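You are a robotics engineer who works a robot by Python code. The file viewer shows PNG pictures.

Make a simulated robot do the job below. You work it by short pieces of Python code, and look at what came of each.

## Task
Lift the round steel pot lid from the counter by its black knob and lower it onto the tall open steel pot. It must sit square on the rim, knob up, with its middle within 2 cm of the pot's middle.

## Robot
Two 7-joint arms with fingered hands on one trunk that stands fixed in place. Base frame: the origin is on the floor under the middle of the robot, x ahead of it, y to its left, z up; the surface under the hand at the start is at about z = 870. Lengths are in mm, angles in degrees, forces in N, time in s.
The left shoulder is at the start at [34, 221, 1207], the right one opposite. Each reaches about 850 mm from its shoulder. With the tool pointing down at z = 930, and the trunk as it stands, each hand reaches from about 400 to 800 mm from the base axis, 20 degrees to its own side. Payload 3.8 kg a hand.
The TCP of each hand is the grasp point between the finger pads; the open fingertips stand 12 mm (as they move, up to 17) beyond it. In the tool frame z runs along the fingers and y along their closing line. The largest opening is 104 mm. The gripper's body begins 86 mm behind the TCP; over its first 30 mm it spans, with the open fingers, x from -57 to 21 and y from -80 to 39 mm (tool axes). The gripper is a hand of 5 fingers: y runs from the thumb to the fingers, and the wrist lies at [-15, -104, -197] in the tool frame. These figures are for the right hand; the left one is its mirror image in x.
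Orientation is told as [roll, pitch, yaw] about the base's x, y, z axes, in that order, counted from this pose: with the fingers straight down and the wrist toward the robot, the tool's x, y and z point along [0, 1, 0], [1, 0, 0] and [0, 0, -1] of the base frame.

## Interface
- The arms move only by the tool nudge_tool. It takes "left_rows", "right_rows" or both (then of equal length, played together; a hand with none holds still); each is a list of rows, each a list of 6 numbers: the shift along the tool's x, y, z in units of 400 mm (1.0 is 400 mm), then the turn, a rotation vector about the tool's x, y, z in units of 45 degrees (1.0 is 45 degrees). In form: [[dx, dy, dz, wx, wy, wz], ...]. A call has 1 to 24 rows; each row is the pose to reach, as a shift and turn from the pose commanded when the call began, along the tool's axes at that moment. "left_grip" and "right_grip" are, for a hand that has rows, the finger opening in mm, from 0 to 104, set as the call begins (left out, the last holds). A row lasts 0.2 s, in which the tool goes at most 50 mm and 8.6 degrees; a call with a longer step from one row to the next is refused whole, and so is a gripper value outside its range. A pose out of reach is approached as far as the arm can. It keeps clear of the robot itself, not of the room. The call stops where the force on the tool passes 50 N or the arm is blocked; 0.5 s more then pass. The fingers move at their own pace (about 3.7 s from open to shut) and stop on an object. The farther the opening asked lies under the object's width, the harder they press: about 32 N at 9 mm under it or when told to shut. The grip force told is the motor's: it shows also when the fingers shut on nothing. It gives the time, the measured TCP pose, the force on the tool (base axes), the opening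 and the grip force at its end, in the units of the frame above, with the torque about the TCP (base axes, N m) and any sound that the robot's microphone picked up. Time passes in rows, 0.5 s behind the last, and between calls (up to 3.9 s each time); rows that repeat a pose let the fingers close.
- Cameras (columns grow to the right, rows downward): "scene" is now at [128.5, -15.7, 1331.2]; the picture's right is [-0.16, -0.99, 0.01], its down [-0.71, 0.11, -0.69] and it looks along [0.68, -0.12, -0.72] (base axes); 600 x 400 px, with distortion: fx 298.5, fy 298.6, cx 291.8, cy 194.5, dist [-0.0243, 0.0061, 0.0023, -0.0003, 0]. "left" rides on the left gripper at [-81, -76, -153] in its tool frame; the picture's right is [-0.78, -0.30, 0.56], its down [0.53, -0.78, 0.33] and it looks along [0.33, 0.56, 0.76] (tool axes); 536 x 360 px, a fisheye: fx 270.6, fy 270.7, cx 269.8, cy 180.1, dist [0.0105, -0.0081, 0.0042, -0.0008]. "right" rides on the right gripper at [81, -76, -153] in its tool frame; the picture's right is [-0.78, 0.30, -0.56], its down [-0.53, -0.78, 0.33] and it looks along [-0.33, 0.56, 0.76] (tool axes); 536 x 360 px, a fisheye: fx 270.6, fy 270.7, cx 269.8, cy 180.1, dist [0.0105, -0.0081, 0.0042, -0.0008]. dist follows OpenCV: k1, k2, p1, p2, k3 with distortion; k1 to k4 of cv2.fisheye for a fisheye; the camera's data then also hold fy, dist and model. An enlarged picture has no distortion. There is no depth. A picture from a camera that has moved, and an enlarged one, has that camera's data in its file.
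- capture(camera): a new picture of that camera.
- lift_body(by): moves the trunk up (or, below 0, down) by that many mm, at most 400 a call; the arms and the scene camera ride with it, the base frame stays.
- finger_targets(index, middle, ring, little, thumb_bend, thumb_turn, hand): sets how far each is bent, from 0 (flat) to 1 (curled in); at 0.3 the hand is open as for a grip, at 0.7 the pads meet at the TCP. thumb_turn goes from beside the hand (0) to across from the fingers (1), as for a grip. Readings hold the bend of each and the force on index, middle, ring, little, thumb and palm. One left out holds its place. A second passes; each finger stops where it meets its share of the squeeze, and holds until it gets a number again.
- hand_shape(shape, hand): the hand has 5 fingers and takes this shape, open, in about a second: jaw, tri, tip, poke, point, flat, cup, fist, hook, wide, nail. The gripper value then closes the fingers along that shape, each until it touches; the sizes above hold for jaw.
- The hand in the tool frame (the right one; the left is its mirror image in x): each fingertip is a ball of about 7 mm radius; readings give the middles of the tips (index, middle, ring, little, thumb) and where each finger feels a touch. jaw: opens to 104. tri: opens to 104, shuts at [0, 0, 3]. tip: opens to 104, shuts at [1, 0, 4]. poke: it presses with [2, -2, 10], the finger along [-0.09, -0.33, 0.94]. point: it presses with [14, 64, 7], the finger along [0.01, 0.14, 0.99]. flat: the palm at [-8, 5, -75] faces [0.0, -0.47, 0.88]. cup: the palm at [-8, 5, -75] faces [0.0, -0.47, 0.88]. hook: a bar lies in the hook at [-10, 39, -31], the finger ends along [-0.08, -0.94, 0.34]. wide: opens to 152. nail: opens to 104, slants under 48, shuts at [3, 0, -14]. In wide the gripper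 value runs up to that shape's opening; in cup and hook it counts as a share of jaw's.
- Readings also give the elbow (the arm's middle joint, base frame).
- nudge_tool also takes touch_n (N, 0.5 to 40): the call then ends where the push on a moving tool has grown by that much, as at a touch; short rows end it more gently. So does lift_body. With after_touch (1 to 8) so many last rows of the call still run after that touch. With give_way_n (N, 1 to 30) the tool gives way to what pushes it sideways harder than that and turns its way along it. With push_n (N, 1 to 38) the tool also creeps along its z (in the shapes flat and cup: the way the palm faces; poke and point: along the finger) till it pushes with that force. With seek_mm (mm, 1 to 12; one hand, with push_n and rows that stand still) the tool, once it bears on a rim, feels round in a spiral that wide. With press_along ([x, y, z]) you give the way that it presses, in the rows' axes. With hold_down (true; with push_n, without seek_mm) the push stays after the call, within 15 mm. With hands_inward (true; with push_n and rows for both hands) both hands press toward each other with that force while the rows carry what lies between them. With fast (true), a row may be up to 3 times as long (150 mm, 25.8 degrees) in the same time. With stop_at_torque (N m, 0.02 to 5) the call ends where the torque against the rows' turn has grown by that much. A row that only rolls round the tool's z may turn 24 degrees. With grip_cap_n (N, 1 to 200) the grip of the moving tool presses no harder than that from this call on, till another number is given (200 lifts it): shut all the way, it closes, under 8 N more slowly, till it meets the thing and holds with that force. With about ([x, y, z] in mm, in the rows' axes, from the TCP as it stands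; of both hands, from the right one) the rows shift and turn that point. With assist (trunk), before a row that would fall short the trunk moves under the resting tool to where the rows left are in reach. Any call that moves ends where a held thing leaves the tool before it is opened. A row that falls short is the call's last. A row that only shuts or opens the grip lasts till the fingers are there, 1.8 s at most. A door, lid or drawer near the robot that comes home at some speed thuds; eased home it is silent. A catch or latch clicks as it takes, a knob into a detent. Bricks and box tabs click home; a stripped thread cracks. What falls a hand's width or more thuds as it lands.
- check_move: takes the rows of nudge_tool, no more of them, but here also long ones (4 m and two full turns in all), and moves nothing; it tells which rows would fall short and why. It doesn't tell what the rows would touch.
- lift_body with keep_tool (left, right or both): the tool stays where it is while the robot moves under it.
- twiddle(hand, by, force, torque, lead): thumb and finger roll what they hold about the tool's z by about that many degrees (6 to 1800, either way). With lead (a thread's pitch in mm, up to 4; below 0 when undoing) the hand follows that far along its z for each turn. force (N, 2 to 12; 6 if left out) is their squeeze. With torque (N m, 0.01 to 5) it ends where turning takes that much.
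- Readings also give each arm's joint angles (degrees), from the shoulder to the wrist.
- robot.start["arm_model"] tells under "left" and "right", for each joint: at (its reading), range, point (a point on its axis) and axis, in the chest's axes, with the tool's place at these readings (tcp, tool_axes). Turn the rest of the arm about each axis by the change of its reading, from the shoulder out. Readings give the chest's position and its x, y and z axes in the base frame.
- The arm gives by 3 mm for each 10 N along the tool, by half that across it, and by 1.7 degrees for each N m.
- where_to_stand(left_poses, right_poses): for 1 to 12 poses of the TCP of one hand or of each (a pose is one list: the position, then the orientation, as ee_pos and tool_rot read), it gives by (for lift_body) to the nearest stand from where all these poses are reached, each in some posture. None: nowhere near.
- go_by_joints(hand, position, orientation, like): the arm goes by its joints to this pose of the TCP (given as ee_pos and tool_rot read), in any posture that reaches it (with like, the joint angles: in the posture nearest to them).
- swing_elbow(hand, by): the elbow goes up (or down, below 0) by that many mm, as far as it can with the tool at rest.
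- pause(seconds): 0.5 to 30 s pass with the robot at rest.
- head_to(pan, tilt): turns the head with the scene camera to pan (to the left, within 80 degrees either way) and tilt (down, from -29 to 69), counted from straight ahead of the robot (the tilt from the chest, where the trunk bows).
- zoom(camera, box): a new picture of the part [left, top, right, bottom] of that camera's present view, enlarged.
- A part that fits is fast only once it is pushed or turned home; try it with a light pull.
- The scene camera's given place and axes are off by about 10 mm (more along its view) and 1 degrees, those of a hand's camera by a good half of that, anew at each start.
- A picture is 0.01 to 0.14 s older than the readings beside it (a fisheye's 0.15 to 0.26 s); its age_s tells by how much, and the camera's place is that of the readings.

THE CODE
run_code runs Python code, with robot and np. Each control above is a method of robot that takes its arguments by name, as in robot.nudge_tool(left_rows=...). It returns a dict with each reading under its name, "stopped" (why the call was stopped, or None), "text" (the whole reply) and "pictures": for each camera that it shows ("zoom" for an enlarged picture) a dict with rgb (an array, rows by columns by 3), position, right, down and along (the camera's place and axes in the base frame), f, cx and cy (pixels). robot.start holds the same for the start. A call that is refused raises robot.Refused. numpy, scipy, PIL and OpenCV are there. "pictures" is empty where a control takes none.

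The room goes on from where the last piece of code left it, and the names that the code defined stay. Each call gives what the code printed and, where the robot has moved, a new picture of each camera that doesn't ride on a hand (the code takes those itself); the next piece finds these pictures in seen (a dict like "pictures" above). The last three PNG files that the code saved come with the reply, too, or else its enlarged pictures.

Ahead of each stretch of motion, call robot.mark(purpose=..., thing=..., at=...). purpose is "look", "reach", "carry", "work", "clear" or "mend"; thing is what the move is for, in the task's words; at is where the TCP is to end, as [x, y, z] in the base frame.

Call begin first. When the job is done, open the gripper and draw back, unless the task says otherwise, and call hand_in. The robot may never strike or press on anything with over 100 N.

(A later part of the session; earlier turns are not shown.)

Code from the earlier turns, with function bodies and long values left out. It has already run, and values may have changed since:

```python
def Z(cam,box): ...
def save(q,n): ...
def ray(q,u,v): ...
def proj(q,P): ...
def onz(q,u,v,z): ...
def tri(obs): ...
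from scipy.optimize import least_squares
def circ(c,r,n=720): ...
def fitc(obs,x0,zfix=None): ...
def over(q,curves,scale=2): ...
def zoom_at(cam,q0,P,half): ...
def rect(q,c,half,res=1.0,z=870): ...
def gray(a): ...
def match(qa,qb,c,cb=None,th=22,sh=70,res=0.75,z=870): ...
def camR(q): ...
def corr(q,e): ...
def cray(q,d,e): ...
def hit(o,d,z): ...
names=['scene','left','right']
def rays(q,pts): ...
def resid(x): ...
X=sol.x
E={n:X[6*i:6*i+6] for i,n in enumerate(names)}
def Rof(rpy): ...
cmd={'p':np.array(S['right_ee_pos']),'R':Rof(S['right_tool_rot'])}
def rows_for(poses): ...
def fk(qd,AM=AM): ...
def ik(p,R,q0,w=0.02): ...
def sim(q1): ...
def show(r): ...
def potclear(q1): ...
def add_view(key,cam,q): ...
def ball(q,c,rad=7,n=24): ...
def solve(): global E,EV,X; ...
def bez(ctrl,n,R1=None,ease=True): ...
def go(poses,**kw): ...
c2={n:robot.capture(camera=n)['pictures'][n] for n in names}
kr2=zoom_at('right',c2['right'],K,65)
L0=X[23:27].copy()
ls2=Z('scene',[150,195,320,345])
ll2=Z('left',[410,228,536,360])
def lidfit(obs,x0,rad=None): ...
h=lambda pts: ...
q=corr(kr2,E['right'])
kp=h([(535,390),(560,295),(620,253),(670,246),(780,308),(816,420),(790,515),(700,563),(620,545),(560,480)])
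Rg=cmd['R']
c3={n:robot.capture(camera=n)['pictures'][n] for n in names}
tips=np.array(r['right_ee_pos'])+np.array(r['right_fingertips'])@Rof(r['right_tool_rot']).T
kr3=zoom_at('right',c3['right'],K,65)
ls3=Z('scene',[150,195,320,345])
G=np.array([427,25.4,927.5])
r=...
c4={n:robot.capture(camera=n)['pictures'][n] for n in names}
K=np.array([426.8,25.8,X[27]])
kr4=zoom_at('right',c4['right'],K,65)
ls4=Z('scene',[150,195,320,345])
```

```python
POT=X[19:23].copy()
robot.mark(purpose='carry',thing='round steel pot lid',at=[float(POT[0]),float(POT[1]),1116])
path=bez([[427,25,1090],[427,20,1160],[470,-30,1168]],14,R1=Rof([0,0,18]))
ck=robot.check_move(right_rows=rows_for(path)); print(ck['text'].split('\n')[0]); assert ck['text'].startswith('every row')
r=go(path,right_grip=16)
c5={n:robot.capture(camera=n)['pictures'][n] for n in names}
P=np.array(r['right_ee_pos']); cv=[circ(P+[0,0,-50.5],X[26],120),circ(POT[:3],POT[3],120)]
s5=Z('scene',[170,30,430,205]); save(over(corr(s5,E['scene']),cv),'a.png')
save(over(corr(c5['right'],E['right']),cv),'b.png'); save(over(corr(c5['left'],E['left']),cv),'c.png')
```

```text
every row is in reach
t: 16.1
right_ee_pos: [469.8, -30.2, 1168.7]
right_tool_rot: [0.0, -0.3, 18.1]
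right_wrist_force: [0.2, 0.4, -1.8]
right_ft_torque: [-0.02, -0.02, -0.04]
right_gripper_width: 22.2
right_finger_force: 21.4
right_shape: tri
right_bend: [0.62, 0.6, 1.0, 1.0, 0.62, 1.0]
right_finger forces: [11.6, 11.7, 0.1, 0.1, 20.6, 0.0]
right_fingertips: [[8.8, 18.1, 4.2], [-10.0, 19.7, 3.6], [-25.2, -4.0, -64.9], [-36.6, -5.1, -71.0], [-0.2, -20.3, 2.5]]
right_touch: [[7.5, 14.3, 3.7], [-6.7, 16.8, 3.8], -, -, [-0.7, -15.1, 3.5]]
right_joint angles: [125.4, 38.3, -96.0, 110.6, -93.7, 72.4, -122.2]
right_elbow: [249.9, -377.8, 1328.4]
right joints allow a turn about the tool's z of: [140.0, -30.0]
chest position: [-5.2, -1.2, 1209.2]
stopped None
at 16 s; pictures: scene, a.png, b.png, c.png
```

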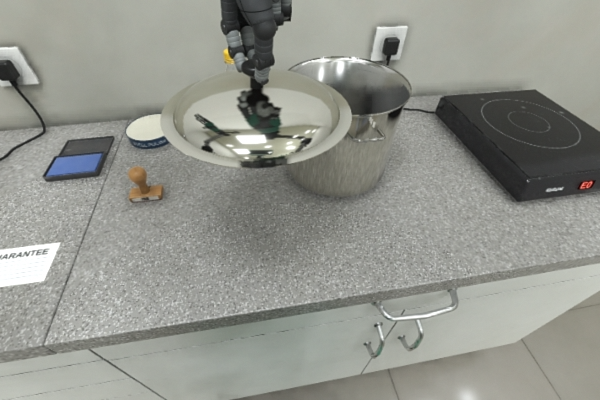

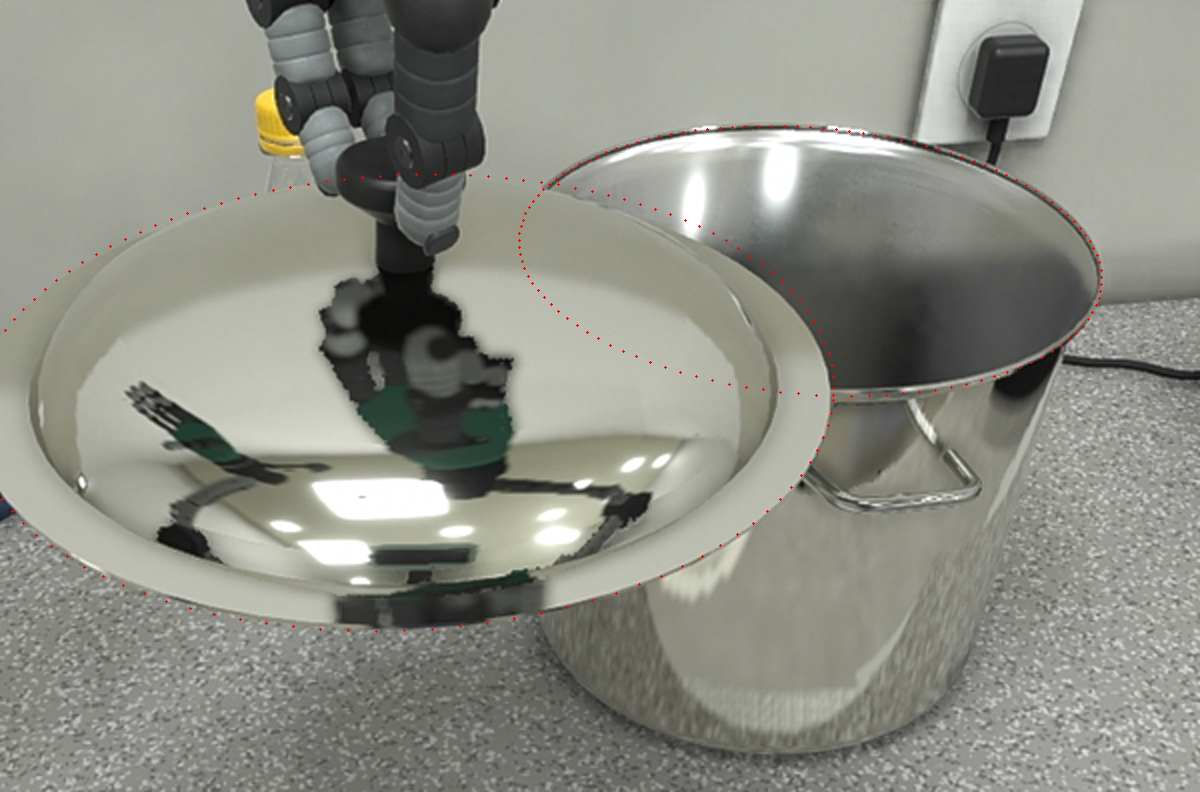

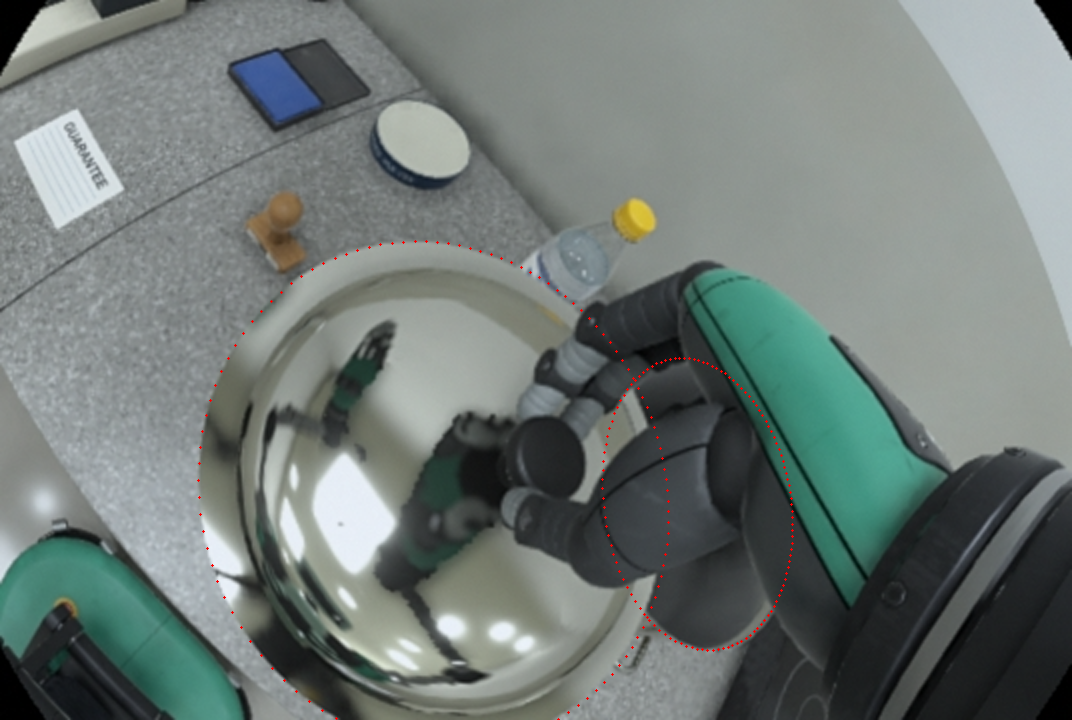

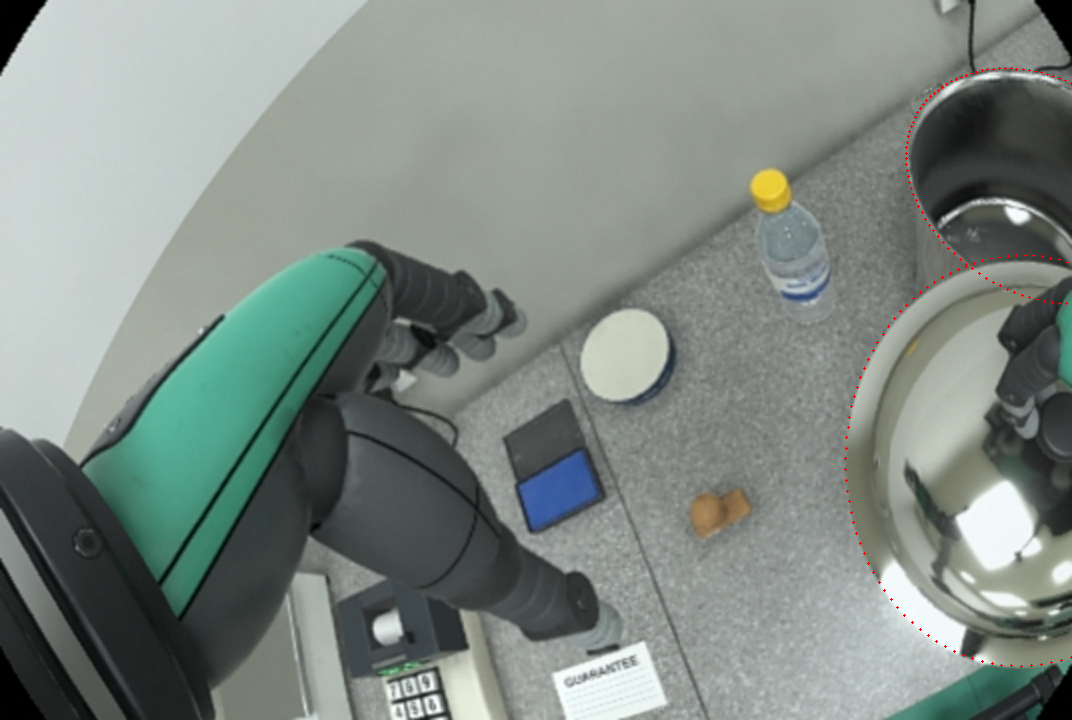

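```python
H=np.array([POT[0],POT[1],1138])
path=bez([[560,-128,1172],[H[0],H[1],1178],H],12,R1=Rof([0,0,5]))
ck=robot.check_move(right_rows=rows_for(path)); print(ck['text'].split('\n')[0]); assert ck['text'].startswith('every row')
r=go(path)
def look(P):
    global s6,l6,r6
    cv=[circ(P+[0,0,-50.5],X[26],120),circ(POT[:3],POT[3],60)]
    s6=Z('scene',[270,30,425,135]); save(over(corr(s6,E['scene']),cv),'a.png')
    l6=Z('left',[450,20,536,150]); save(over(corr(l6,E['left']),cv),'b.png')
    r6=robot.capture(camera='right')['pictures']['right']; save(over(corr(r6,E['right']),cv),'c.png')
look(np.array(r['right_ee_pos']))
```

```text
every row is in reach
t: 18.8
right_ee_pos: [627.1, -198.7, 1136.2]
right_tool_rot: [0.0, 0.1, 4.9]
right_wrist_force: [0.2, -0.3, -2.6]
right_ft_torque: [0.0, -0.01, -0.03]
right_gripper_width: 22.1
right_finger_force: 21.4
right_shape: tri
right_bend: [0.62, 0.6, 1.0, 1.0, 0.61, 1.0]
right_finger forces: [11.4, 11.9, 0.0, 0.1, 20.5, 0.0]
right_fingertips: [[8.8, 18.1, 4.2], [-10.0, 19.7, 3.6], [-25.2, -4.0, -64.9], [-36.6, -5.1, -71.0], [0.3, -20.3, 2.4]]
right_touch: [[7.2, 14.4, 4.0], [-7.2, 16.2, 3.4], -, -, [-0.6, -14.5, 3.4]]
right_joint angles: [117.9, 43.2, -102.4, 81.8, -94.8, 65.3, -143.7]
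right_elbow: [250.8, -400.0, 1292.0]
right joints allow a turn about the tool's z of: [100.0, -20.0]
chest position: [-6.1, -1.2, 1209.7]
stopped None
at 19 s; pictures: scene, a.png, b.png, c.png
```

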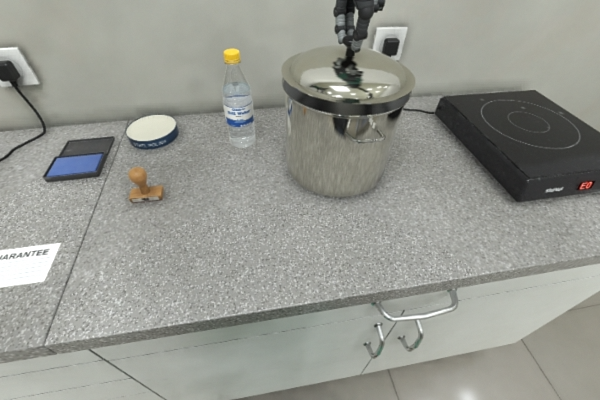

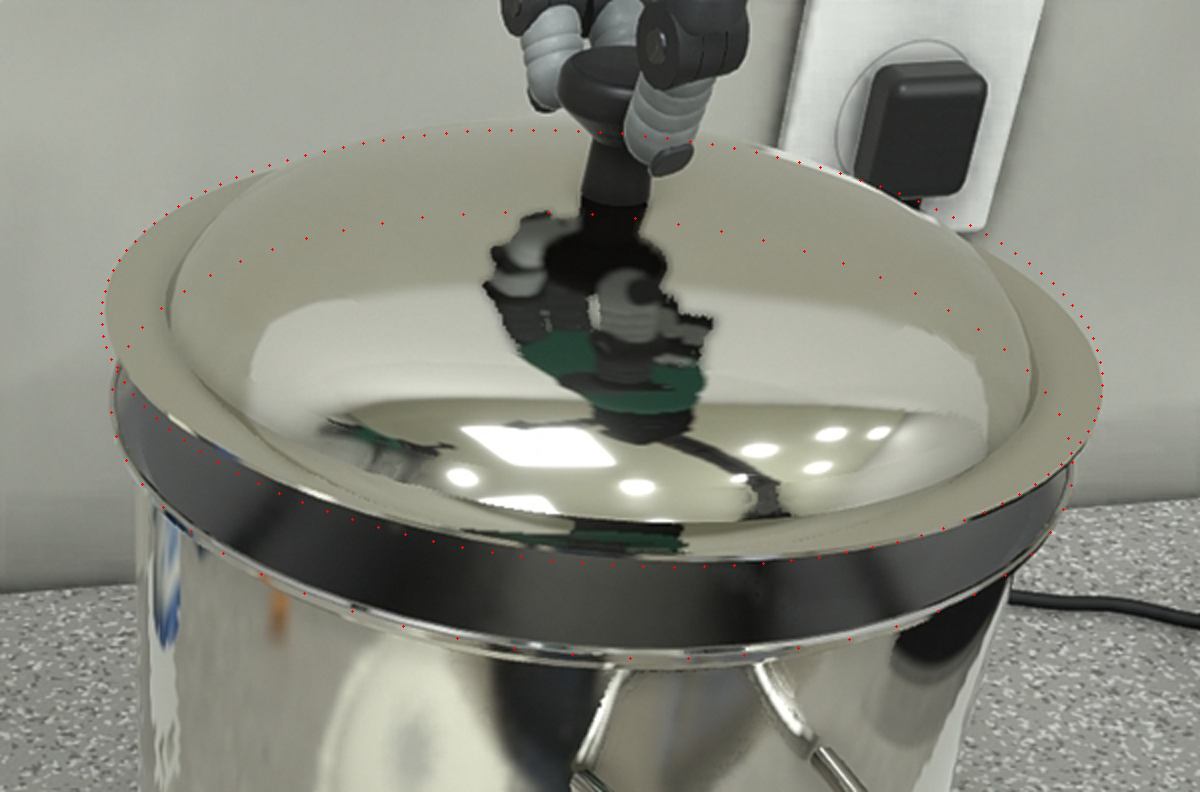

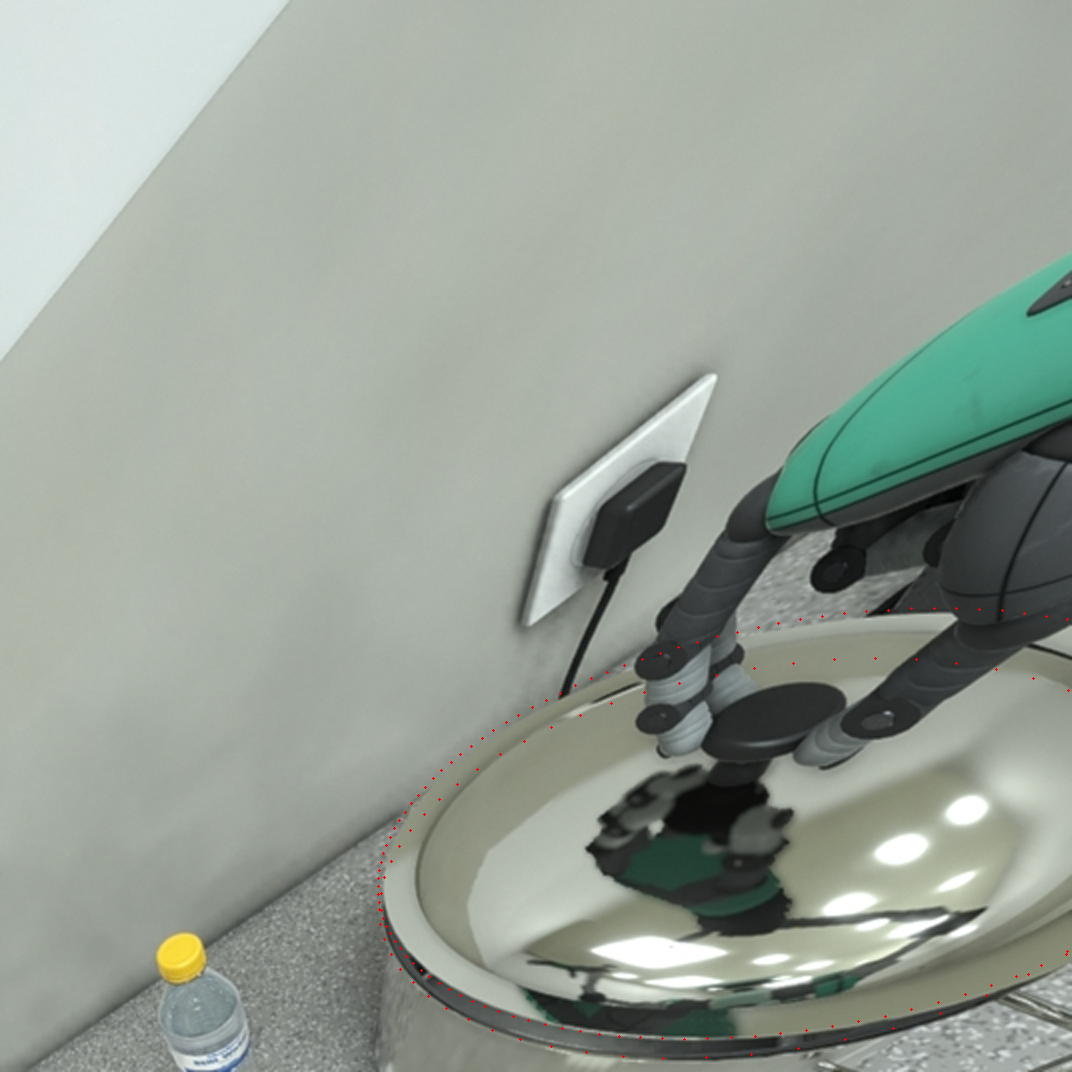

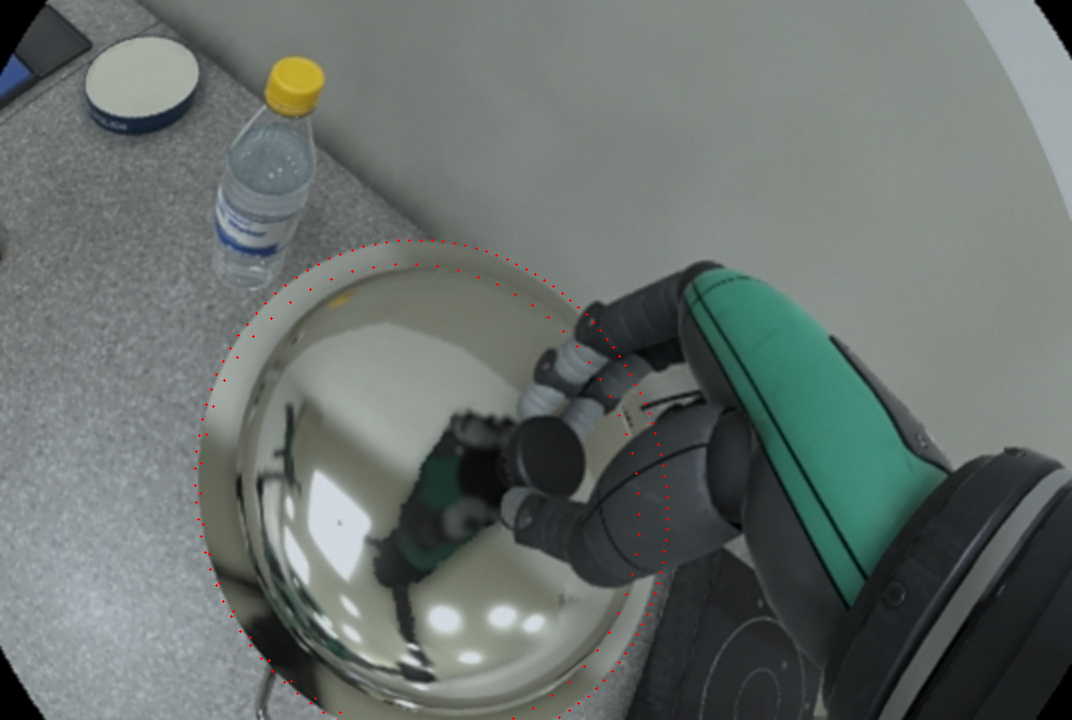

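```python
Rp=cmd['R']
r=go([([H[0],H[1],z],Rp) for z in(1133,1128,1123,1120,1117.5,1115,1112.5,1110,1108)],touch_n=3.5)
look(np.array(r['right_ee_pos']))
```

```text
t: 20.7
right_ee_pos: [628.0, -198.9, 1120.0]
right_tool_rot: [-0.1, 0.0, 5.0]
right_wrist_force: [-0.7, -0.4, 0.4]
right_ft_torque: [-0.05, -0.04, -0.01]
right_gripper_width: 22.6
right_finger_force: 22.2
right_shape: tri
right_bend: [0.62, 0.6, 1.0, 1.0, 0.6, 1.0]
right_finger forces: [12.3, 14.3, 0.0, 0.1, 22.5, 0.0]
right_fingertips: [[7.9, 18.0, 2.8], [-8.1, 19.9, 3.9], [-25.2, -4.0, -64.9], [-36.6, -5.1, -71.0], [0.3, -20.3, 2.4]]
right_touch: [[6.2, 13.8, 2.9], [-7.0, 15.3, 4.4], -, -, [0.3, -16.1, 3.2]]
right_joint angles: [116.5, 43.8, -103.0, 83.3, -96.3, 63.7, -142.4]
right_elbow: [250.1, -402.0, 1285.0]
right joints allow a turn about the tool's z of: [100.0, -20.0]
chest position: [-6.1, -1.1, 1209.6]
stopped in row 7 (right hand): the force on the tool changed by as much as was asked; the commanded pose now lies on the row's line, as far along as the tool got
stopped stopped in row 7 (right hand): the force on the tool changed by as much as was asked; the commanded pose now lies on the row's line, as far along as the tool got
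at 21 s; pictures: scene, a.png, b.png, c.png
```

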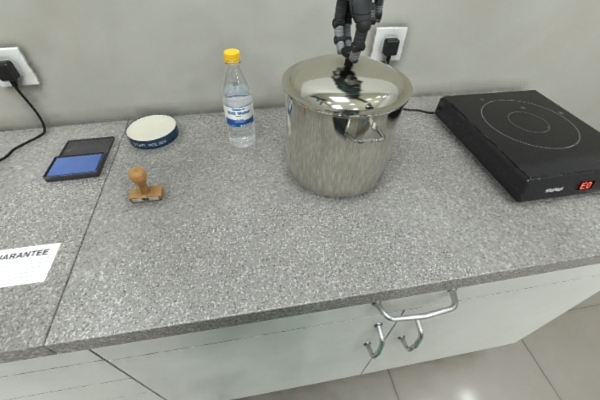

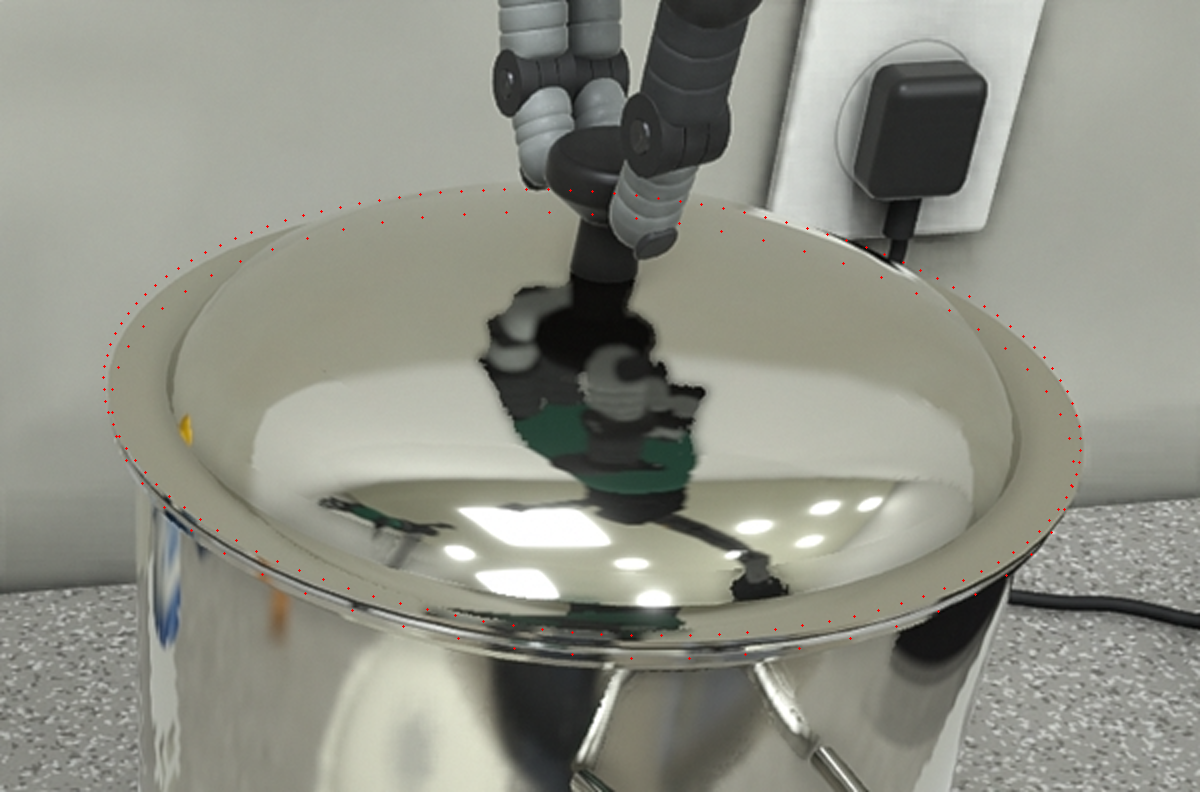

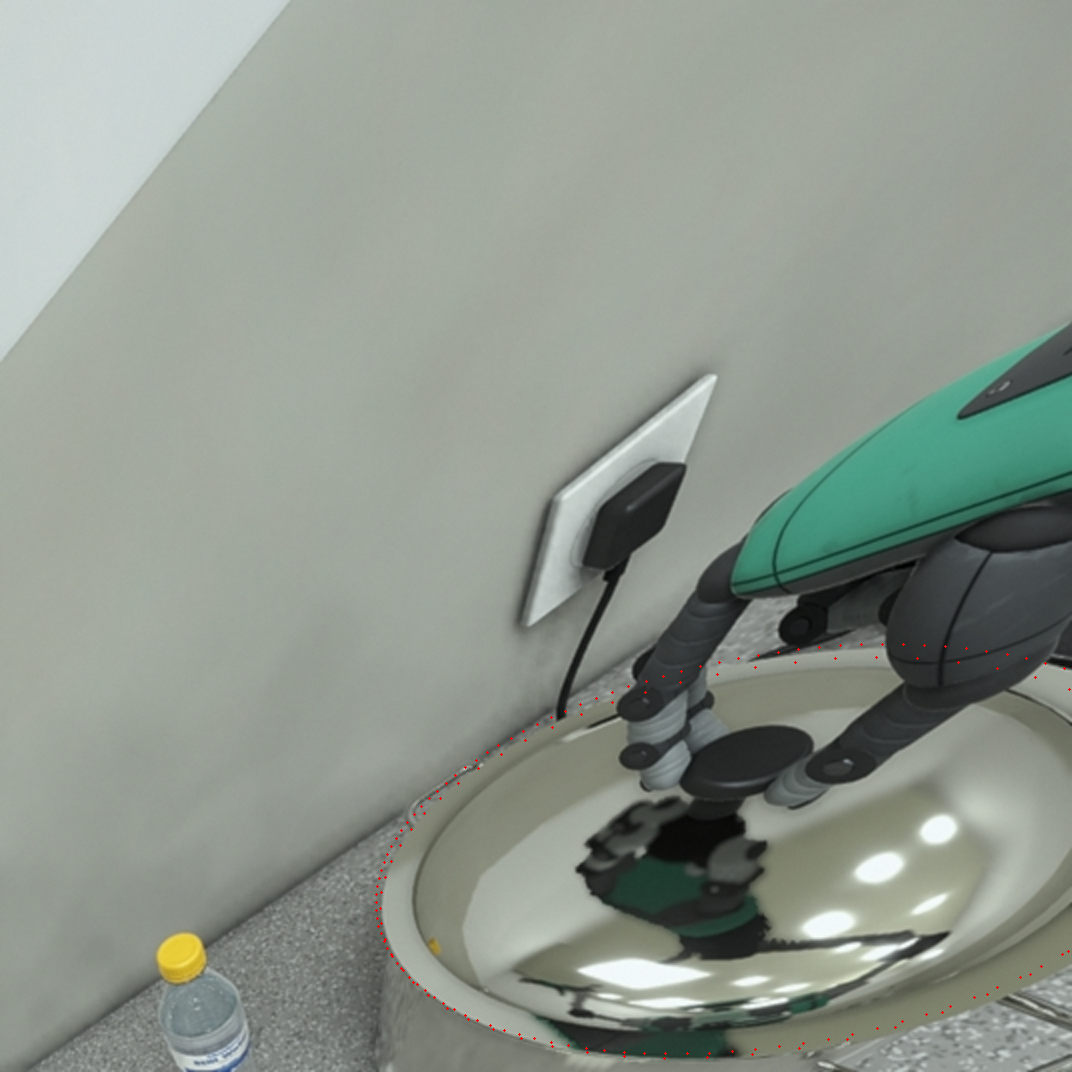

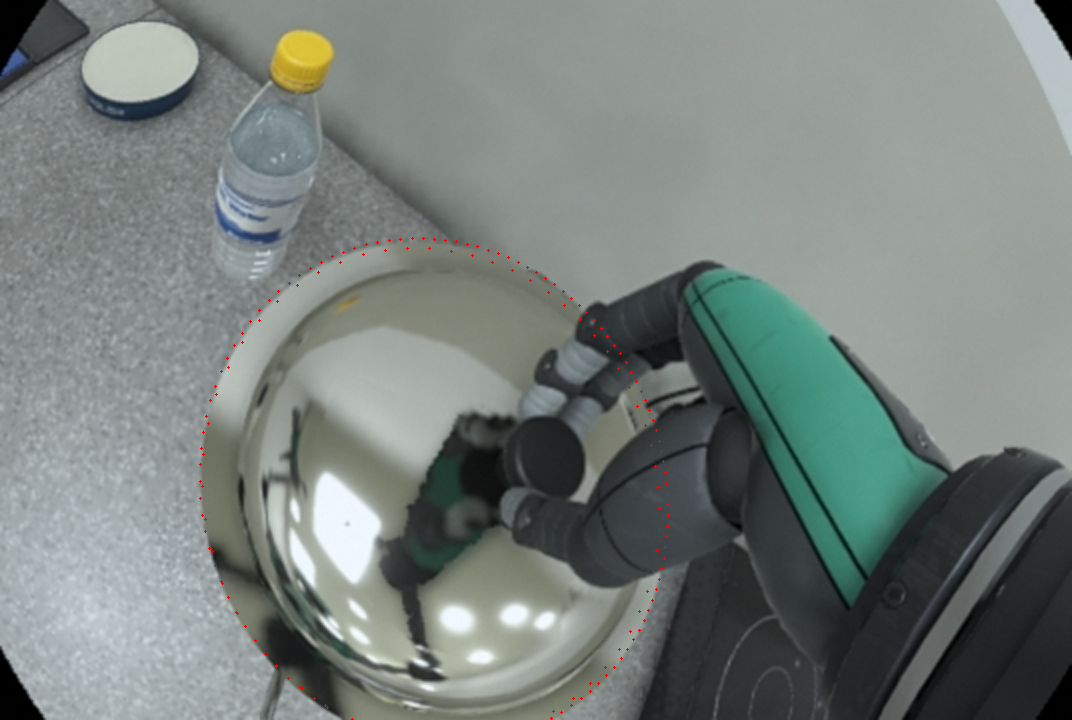

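```python
P=cmd['p'].copy(); End=[560,-235,1260]
robot.mark(purpose='clear',thing='round steel pot lid',at=End)
r=go([(P,cmd['R'])],right_grip=58)
assert r['right_gripper_width']>45 and max(r['right_finger forces'])<1
path=bez([[P[0],P[1],1200],[P[0]-10,P[1]-5,1240],End],9)
ck=robot.check_move(right_rows=rows_for(path)); print(ck['text'].split('\n')[0]); assert ck['text'].startswith('every row')
r=go(path,right_grip=100)
s7=Z('scene',[270,40,425,145]); l7=Z('left',[450,20,536,150]); r7f=robot.capture(camera='right')['pictures']['right']
r7=zoom_at('right',r7f,[POT[0],POT[1],1075],95)
for q,n,c in((s7,'a.png','scene'),(l7,'b.png','left'),(r7,'c.png','right')): save(over(corr(q,E[c]),[circ([POT[0],POT[1],1067],X[26],60)]),n)
```

```text
t: 22.3
right_ee_pos: [626.3, -199.0, 1119.3]
right_tool_rot: [0.0, 0.0, 5.0]
right_wrist_force: [-0.2, 0.4, 0.3]
right_mean force: [0.25, 0.3, 0.17]
right_ft_torque: [0.01, 0.0, 0.02]
right_gripper_width: 59.0
right_finger_force: 0.1
right_shape: tri
right_bend: [0.47, 0.47, 0.95, 0.96, 0.47, 1.0]
right_finger forces: [0.0, 0.1, 0.1, 0.0, 0.0, 0.0]
right_fingertips: [[7.1, 35.9, 4.3], [-7.7, 36.6, 3.8], [-25.1, -7.0, -55.4], [-37.3, -7.8, -62.3], [0.3, -37.6, 2.7]]
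right_joint angles: [116.4, 43.9, -103.0, 83.4, -96.3, 63.7, -142.5]
right_elbow: [248.8, -402.2, 1285.5]
right joints allow a turn about the tool's z of: [100.0, -20.0]
chest position: [-6.3, -1.1, 1209.7]
stopped None
every row is in reach
t: 24.6
right_ee_pos: [556.9, -236.0, 1259.1]
right_tool_rot: [0.0, 0.0, 5.0]
right_wrist_force: [1.2, -0.4, 0.5]
right_ft_torque: [-0.01, 0.01, -0.01]
right_gripper_width: 96.6
right_finger_force: 0.0
right_shape: tri
right_bend: [0.32, 0.32, 0.95, 0.96, 0.33, 0.97]
right_finger forces: [0.0, 0.1, 0.0, 0.1, 0.0, 0.0]
right_fingertips: [[7.5, 55.9, 4.1], [-8.7, 57.2, 3.4], [-25.1, -7.0, -55.4], [-37.3, -7.8, -62.3], [-1.2, -57.6, 1.7]]
right_joint angles: [129.8, 50.8, -96.3, 87.0, -88.2, 80.6, -148.0]
right_elbow: [206.7, -428.7, 1325.3]
right joints allow a turn about the tool's z of: [110.0, -20.0]
chest position: [-6.4, 0.2, 1209.8]
stopped None
at 25 s; pictures: scene, a.png, b.png, c.png
```

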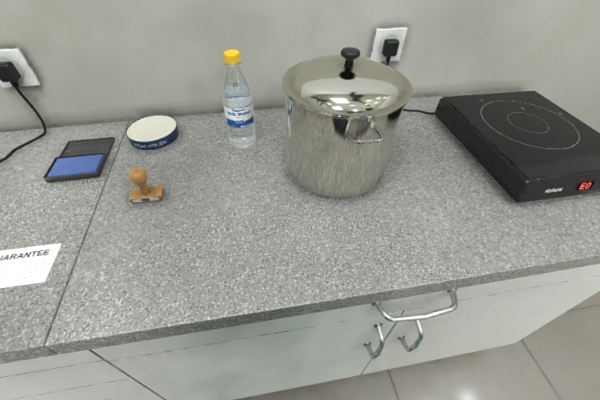

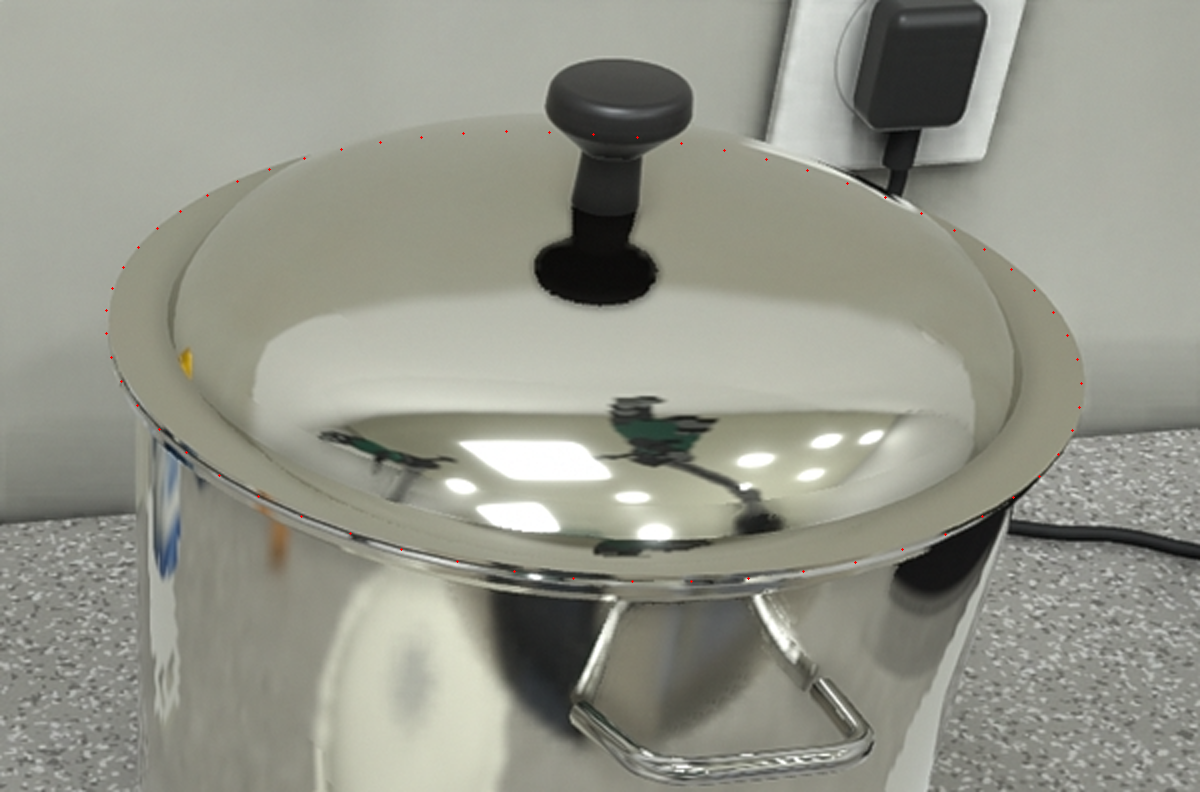

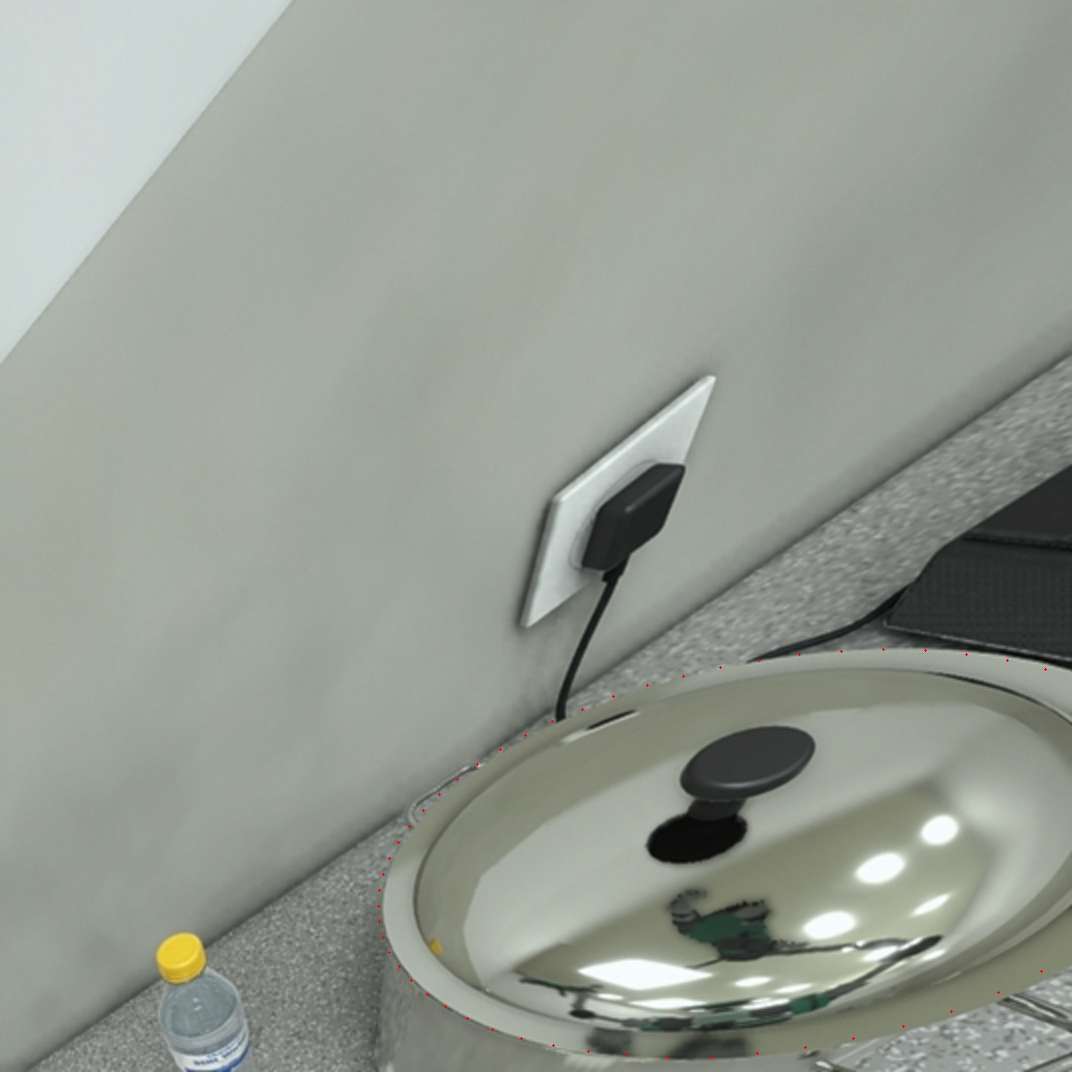

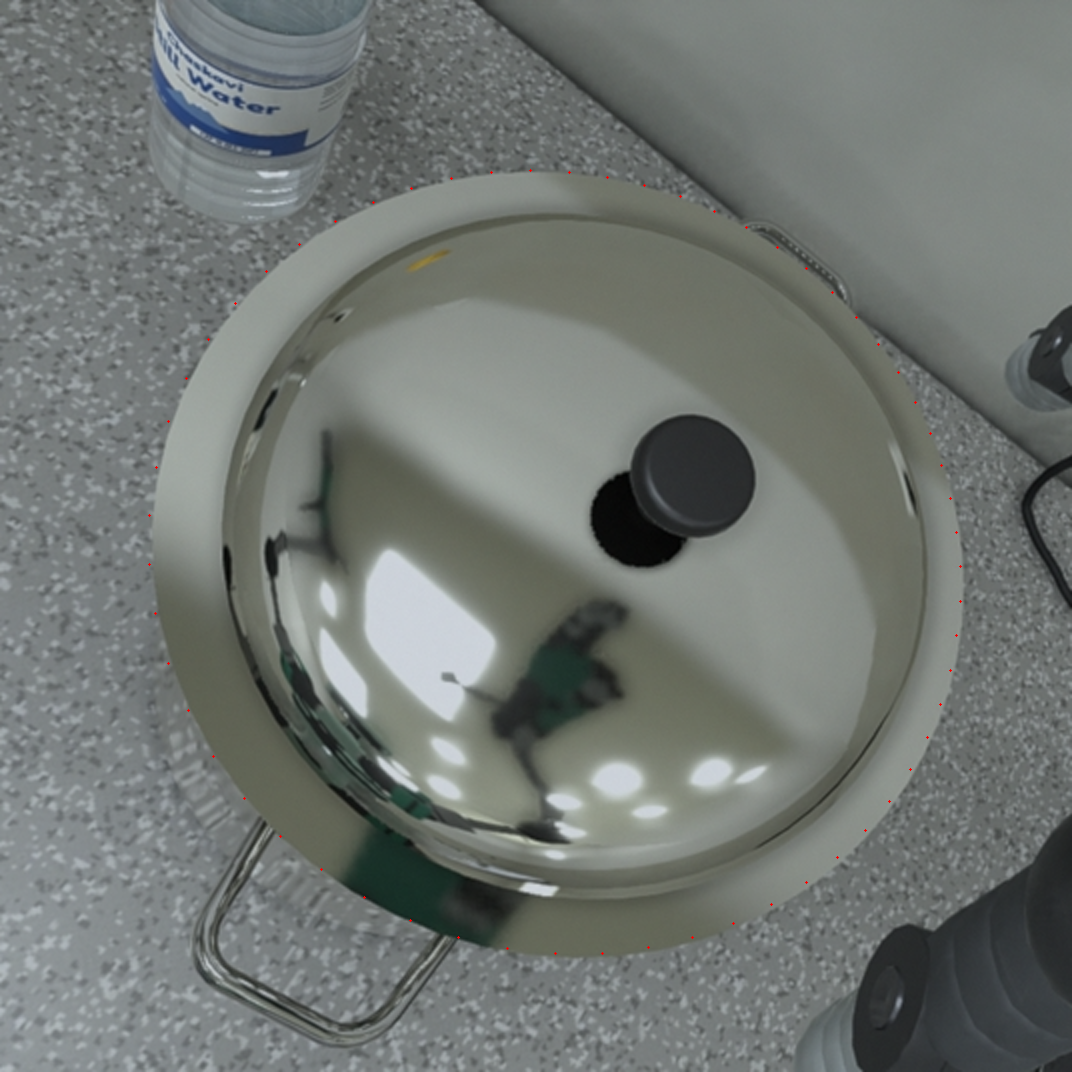

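Request:
hand_in()

```text
Handed in.
```

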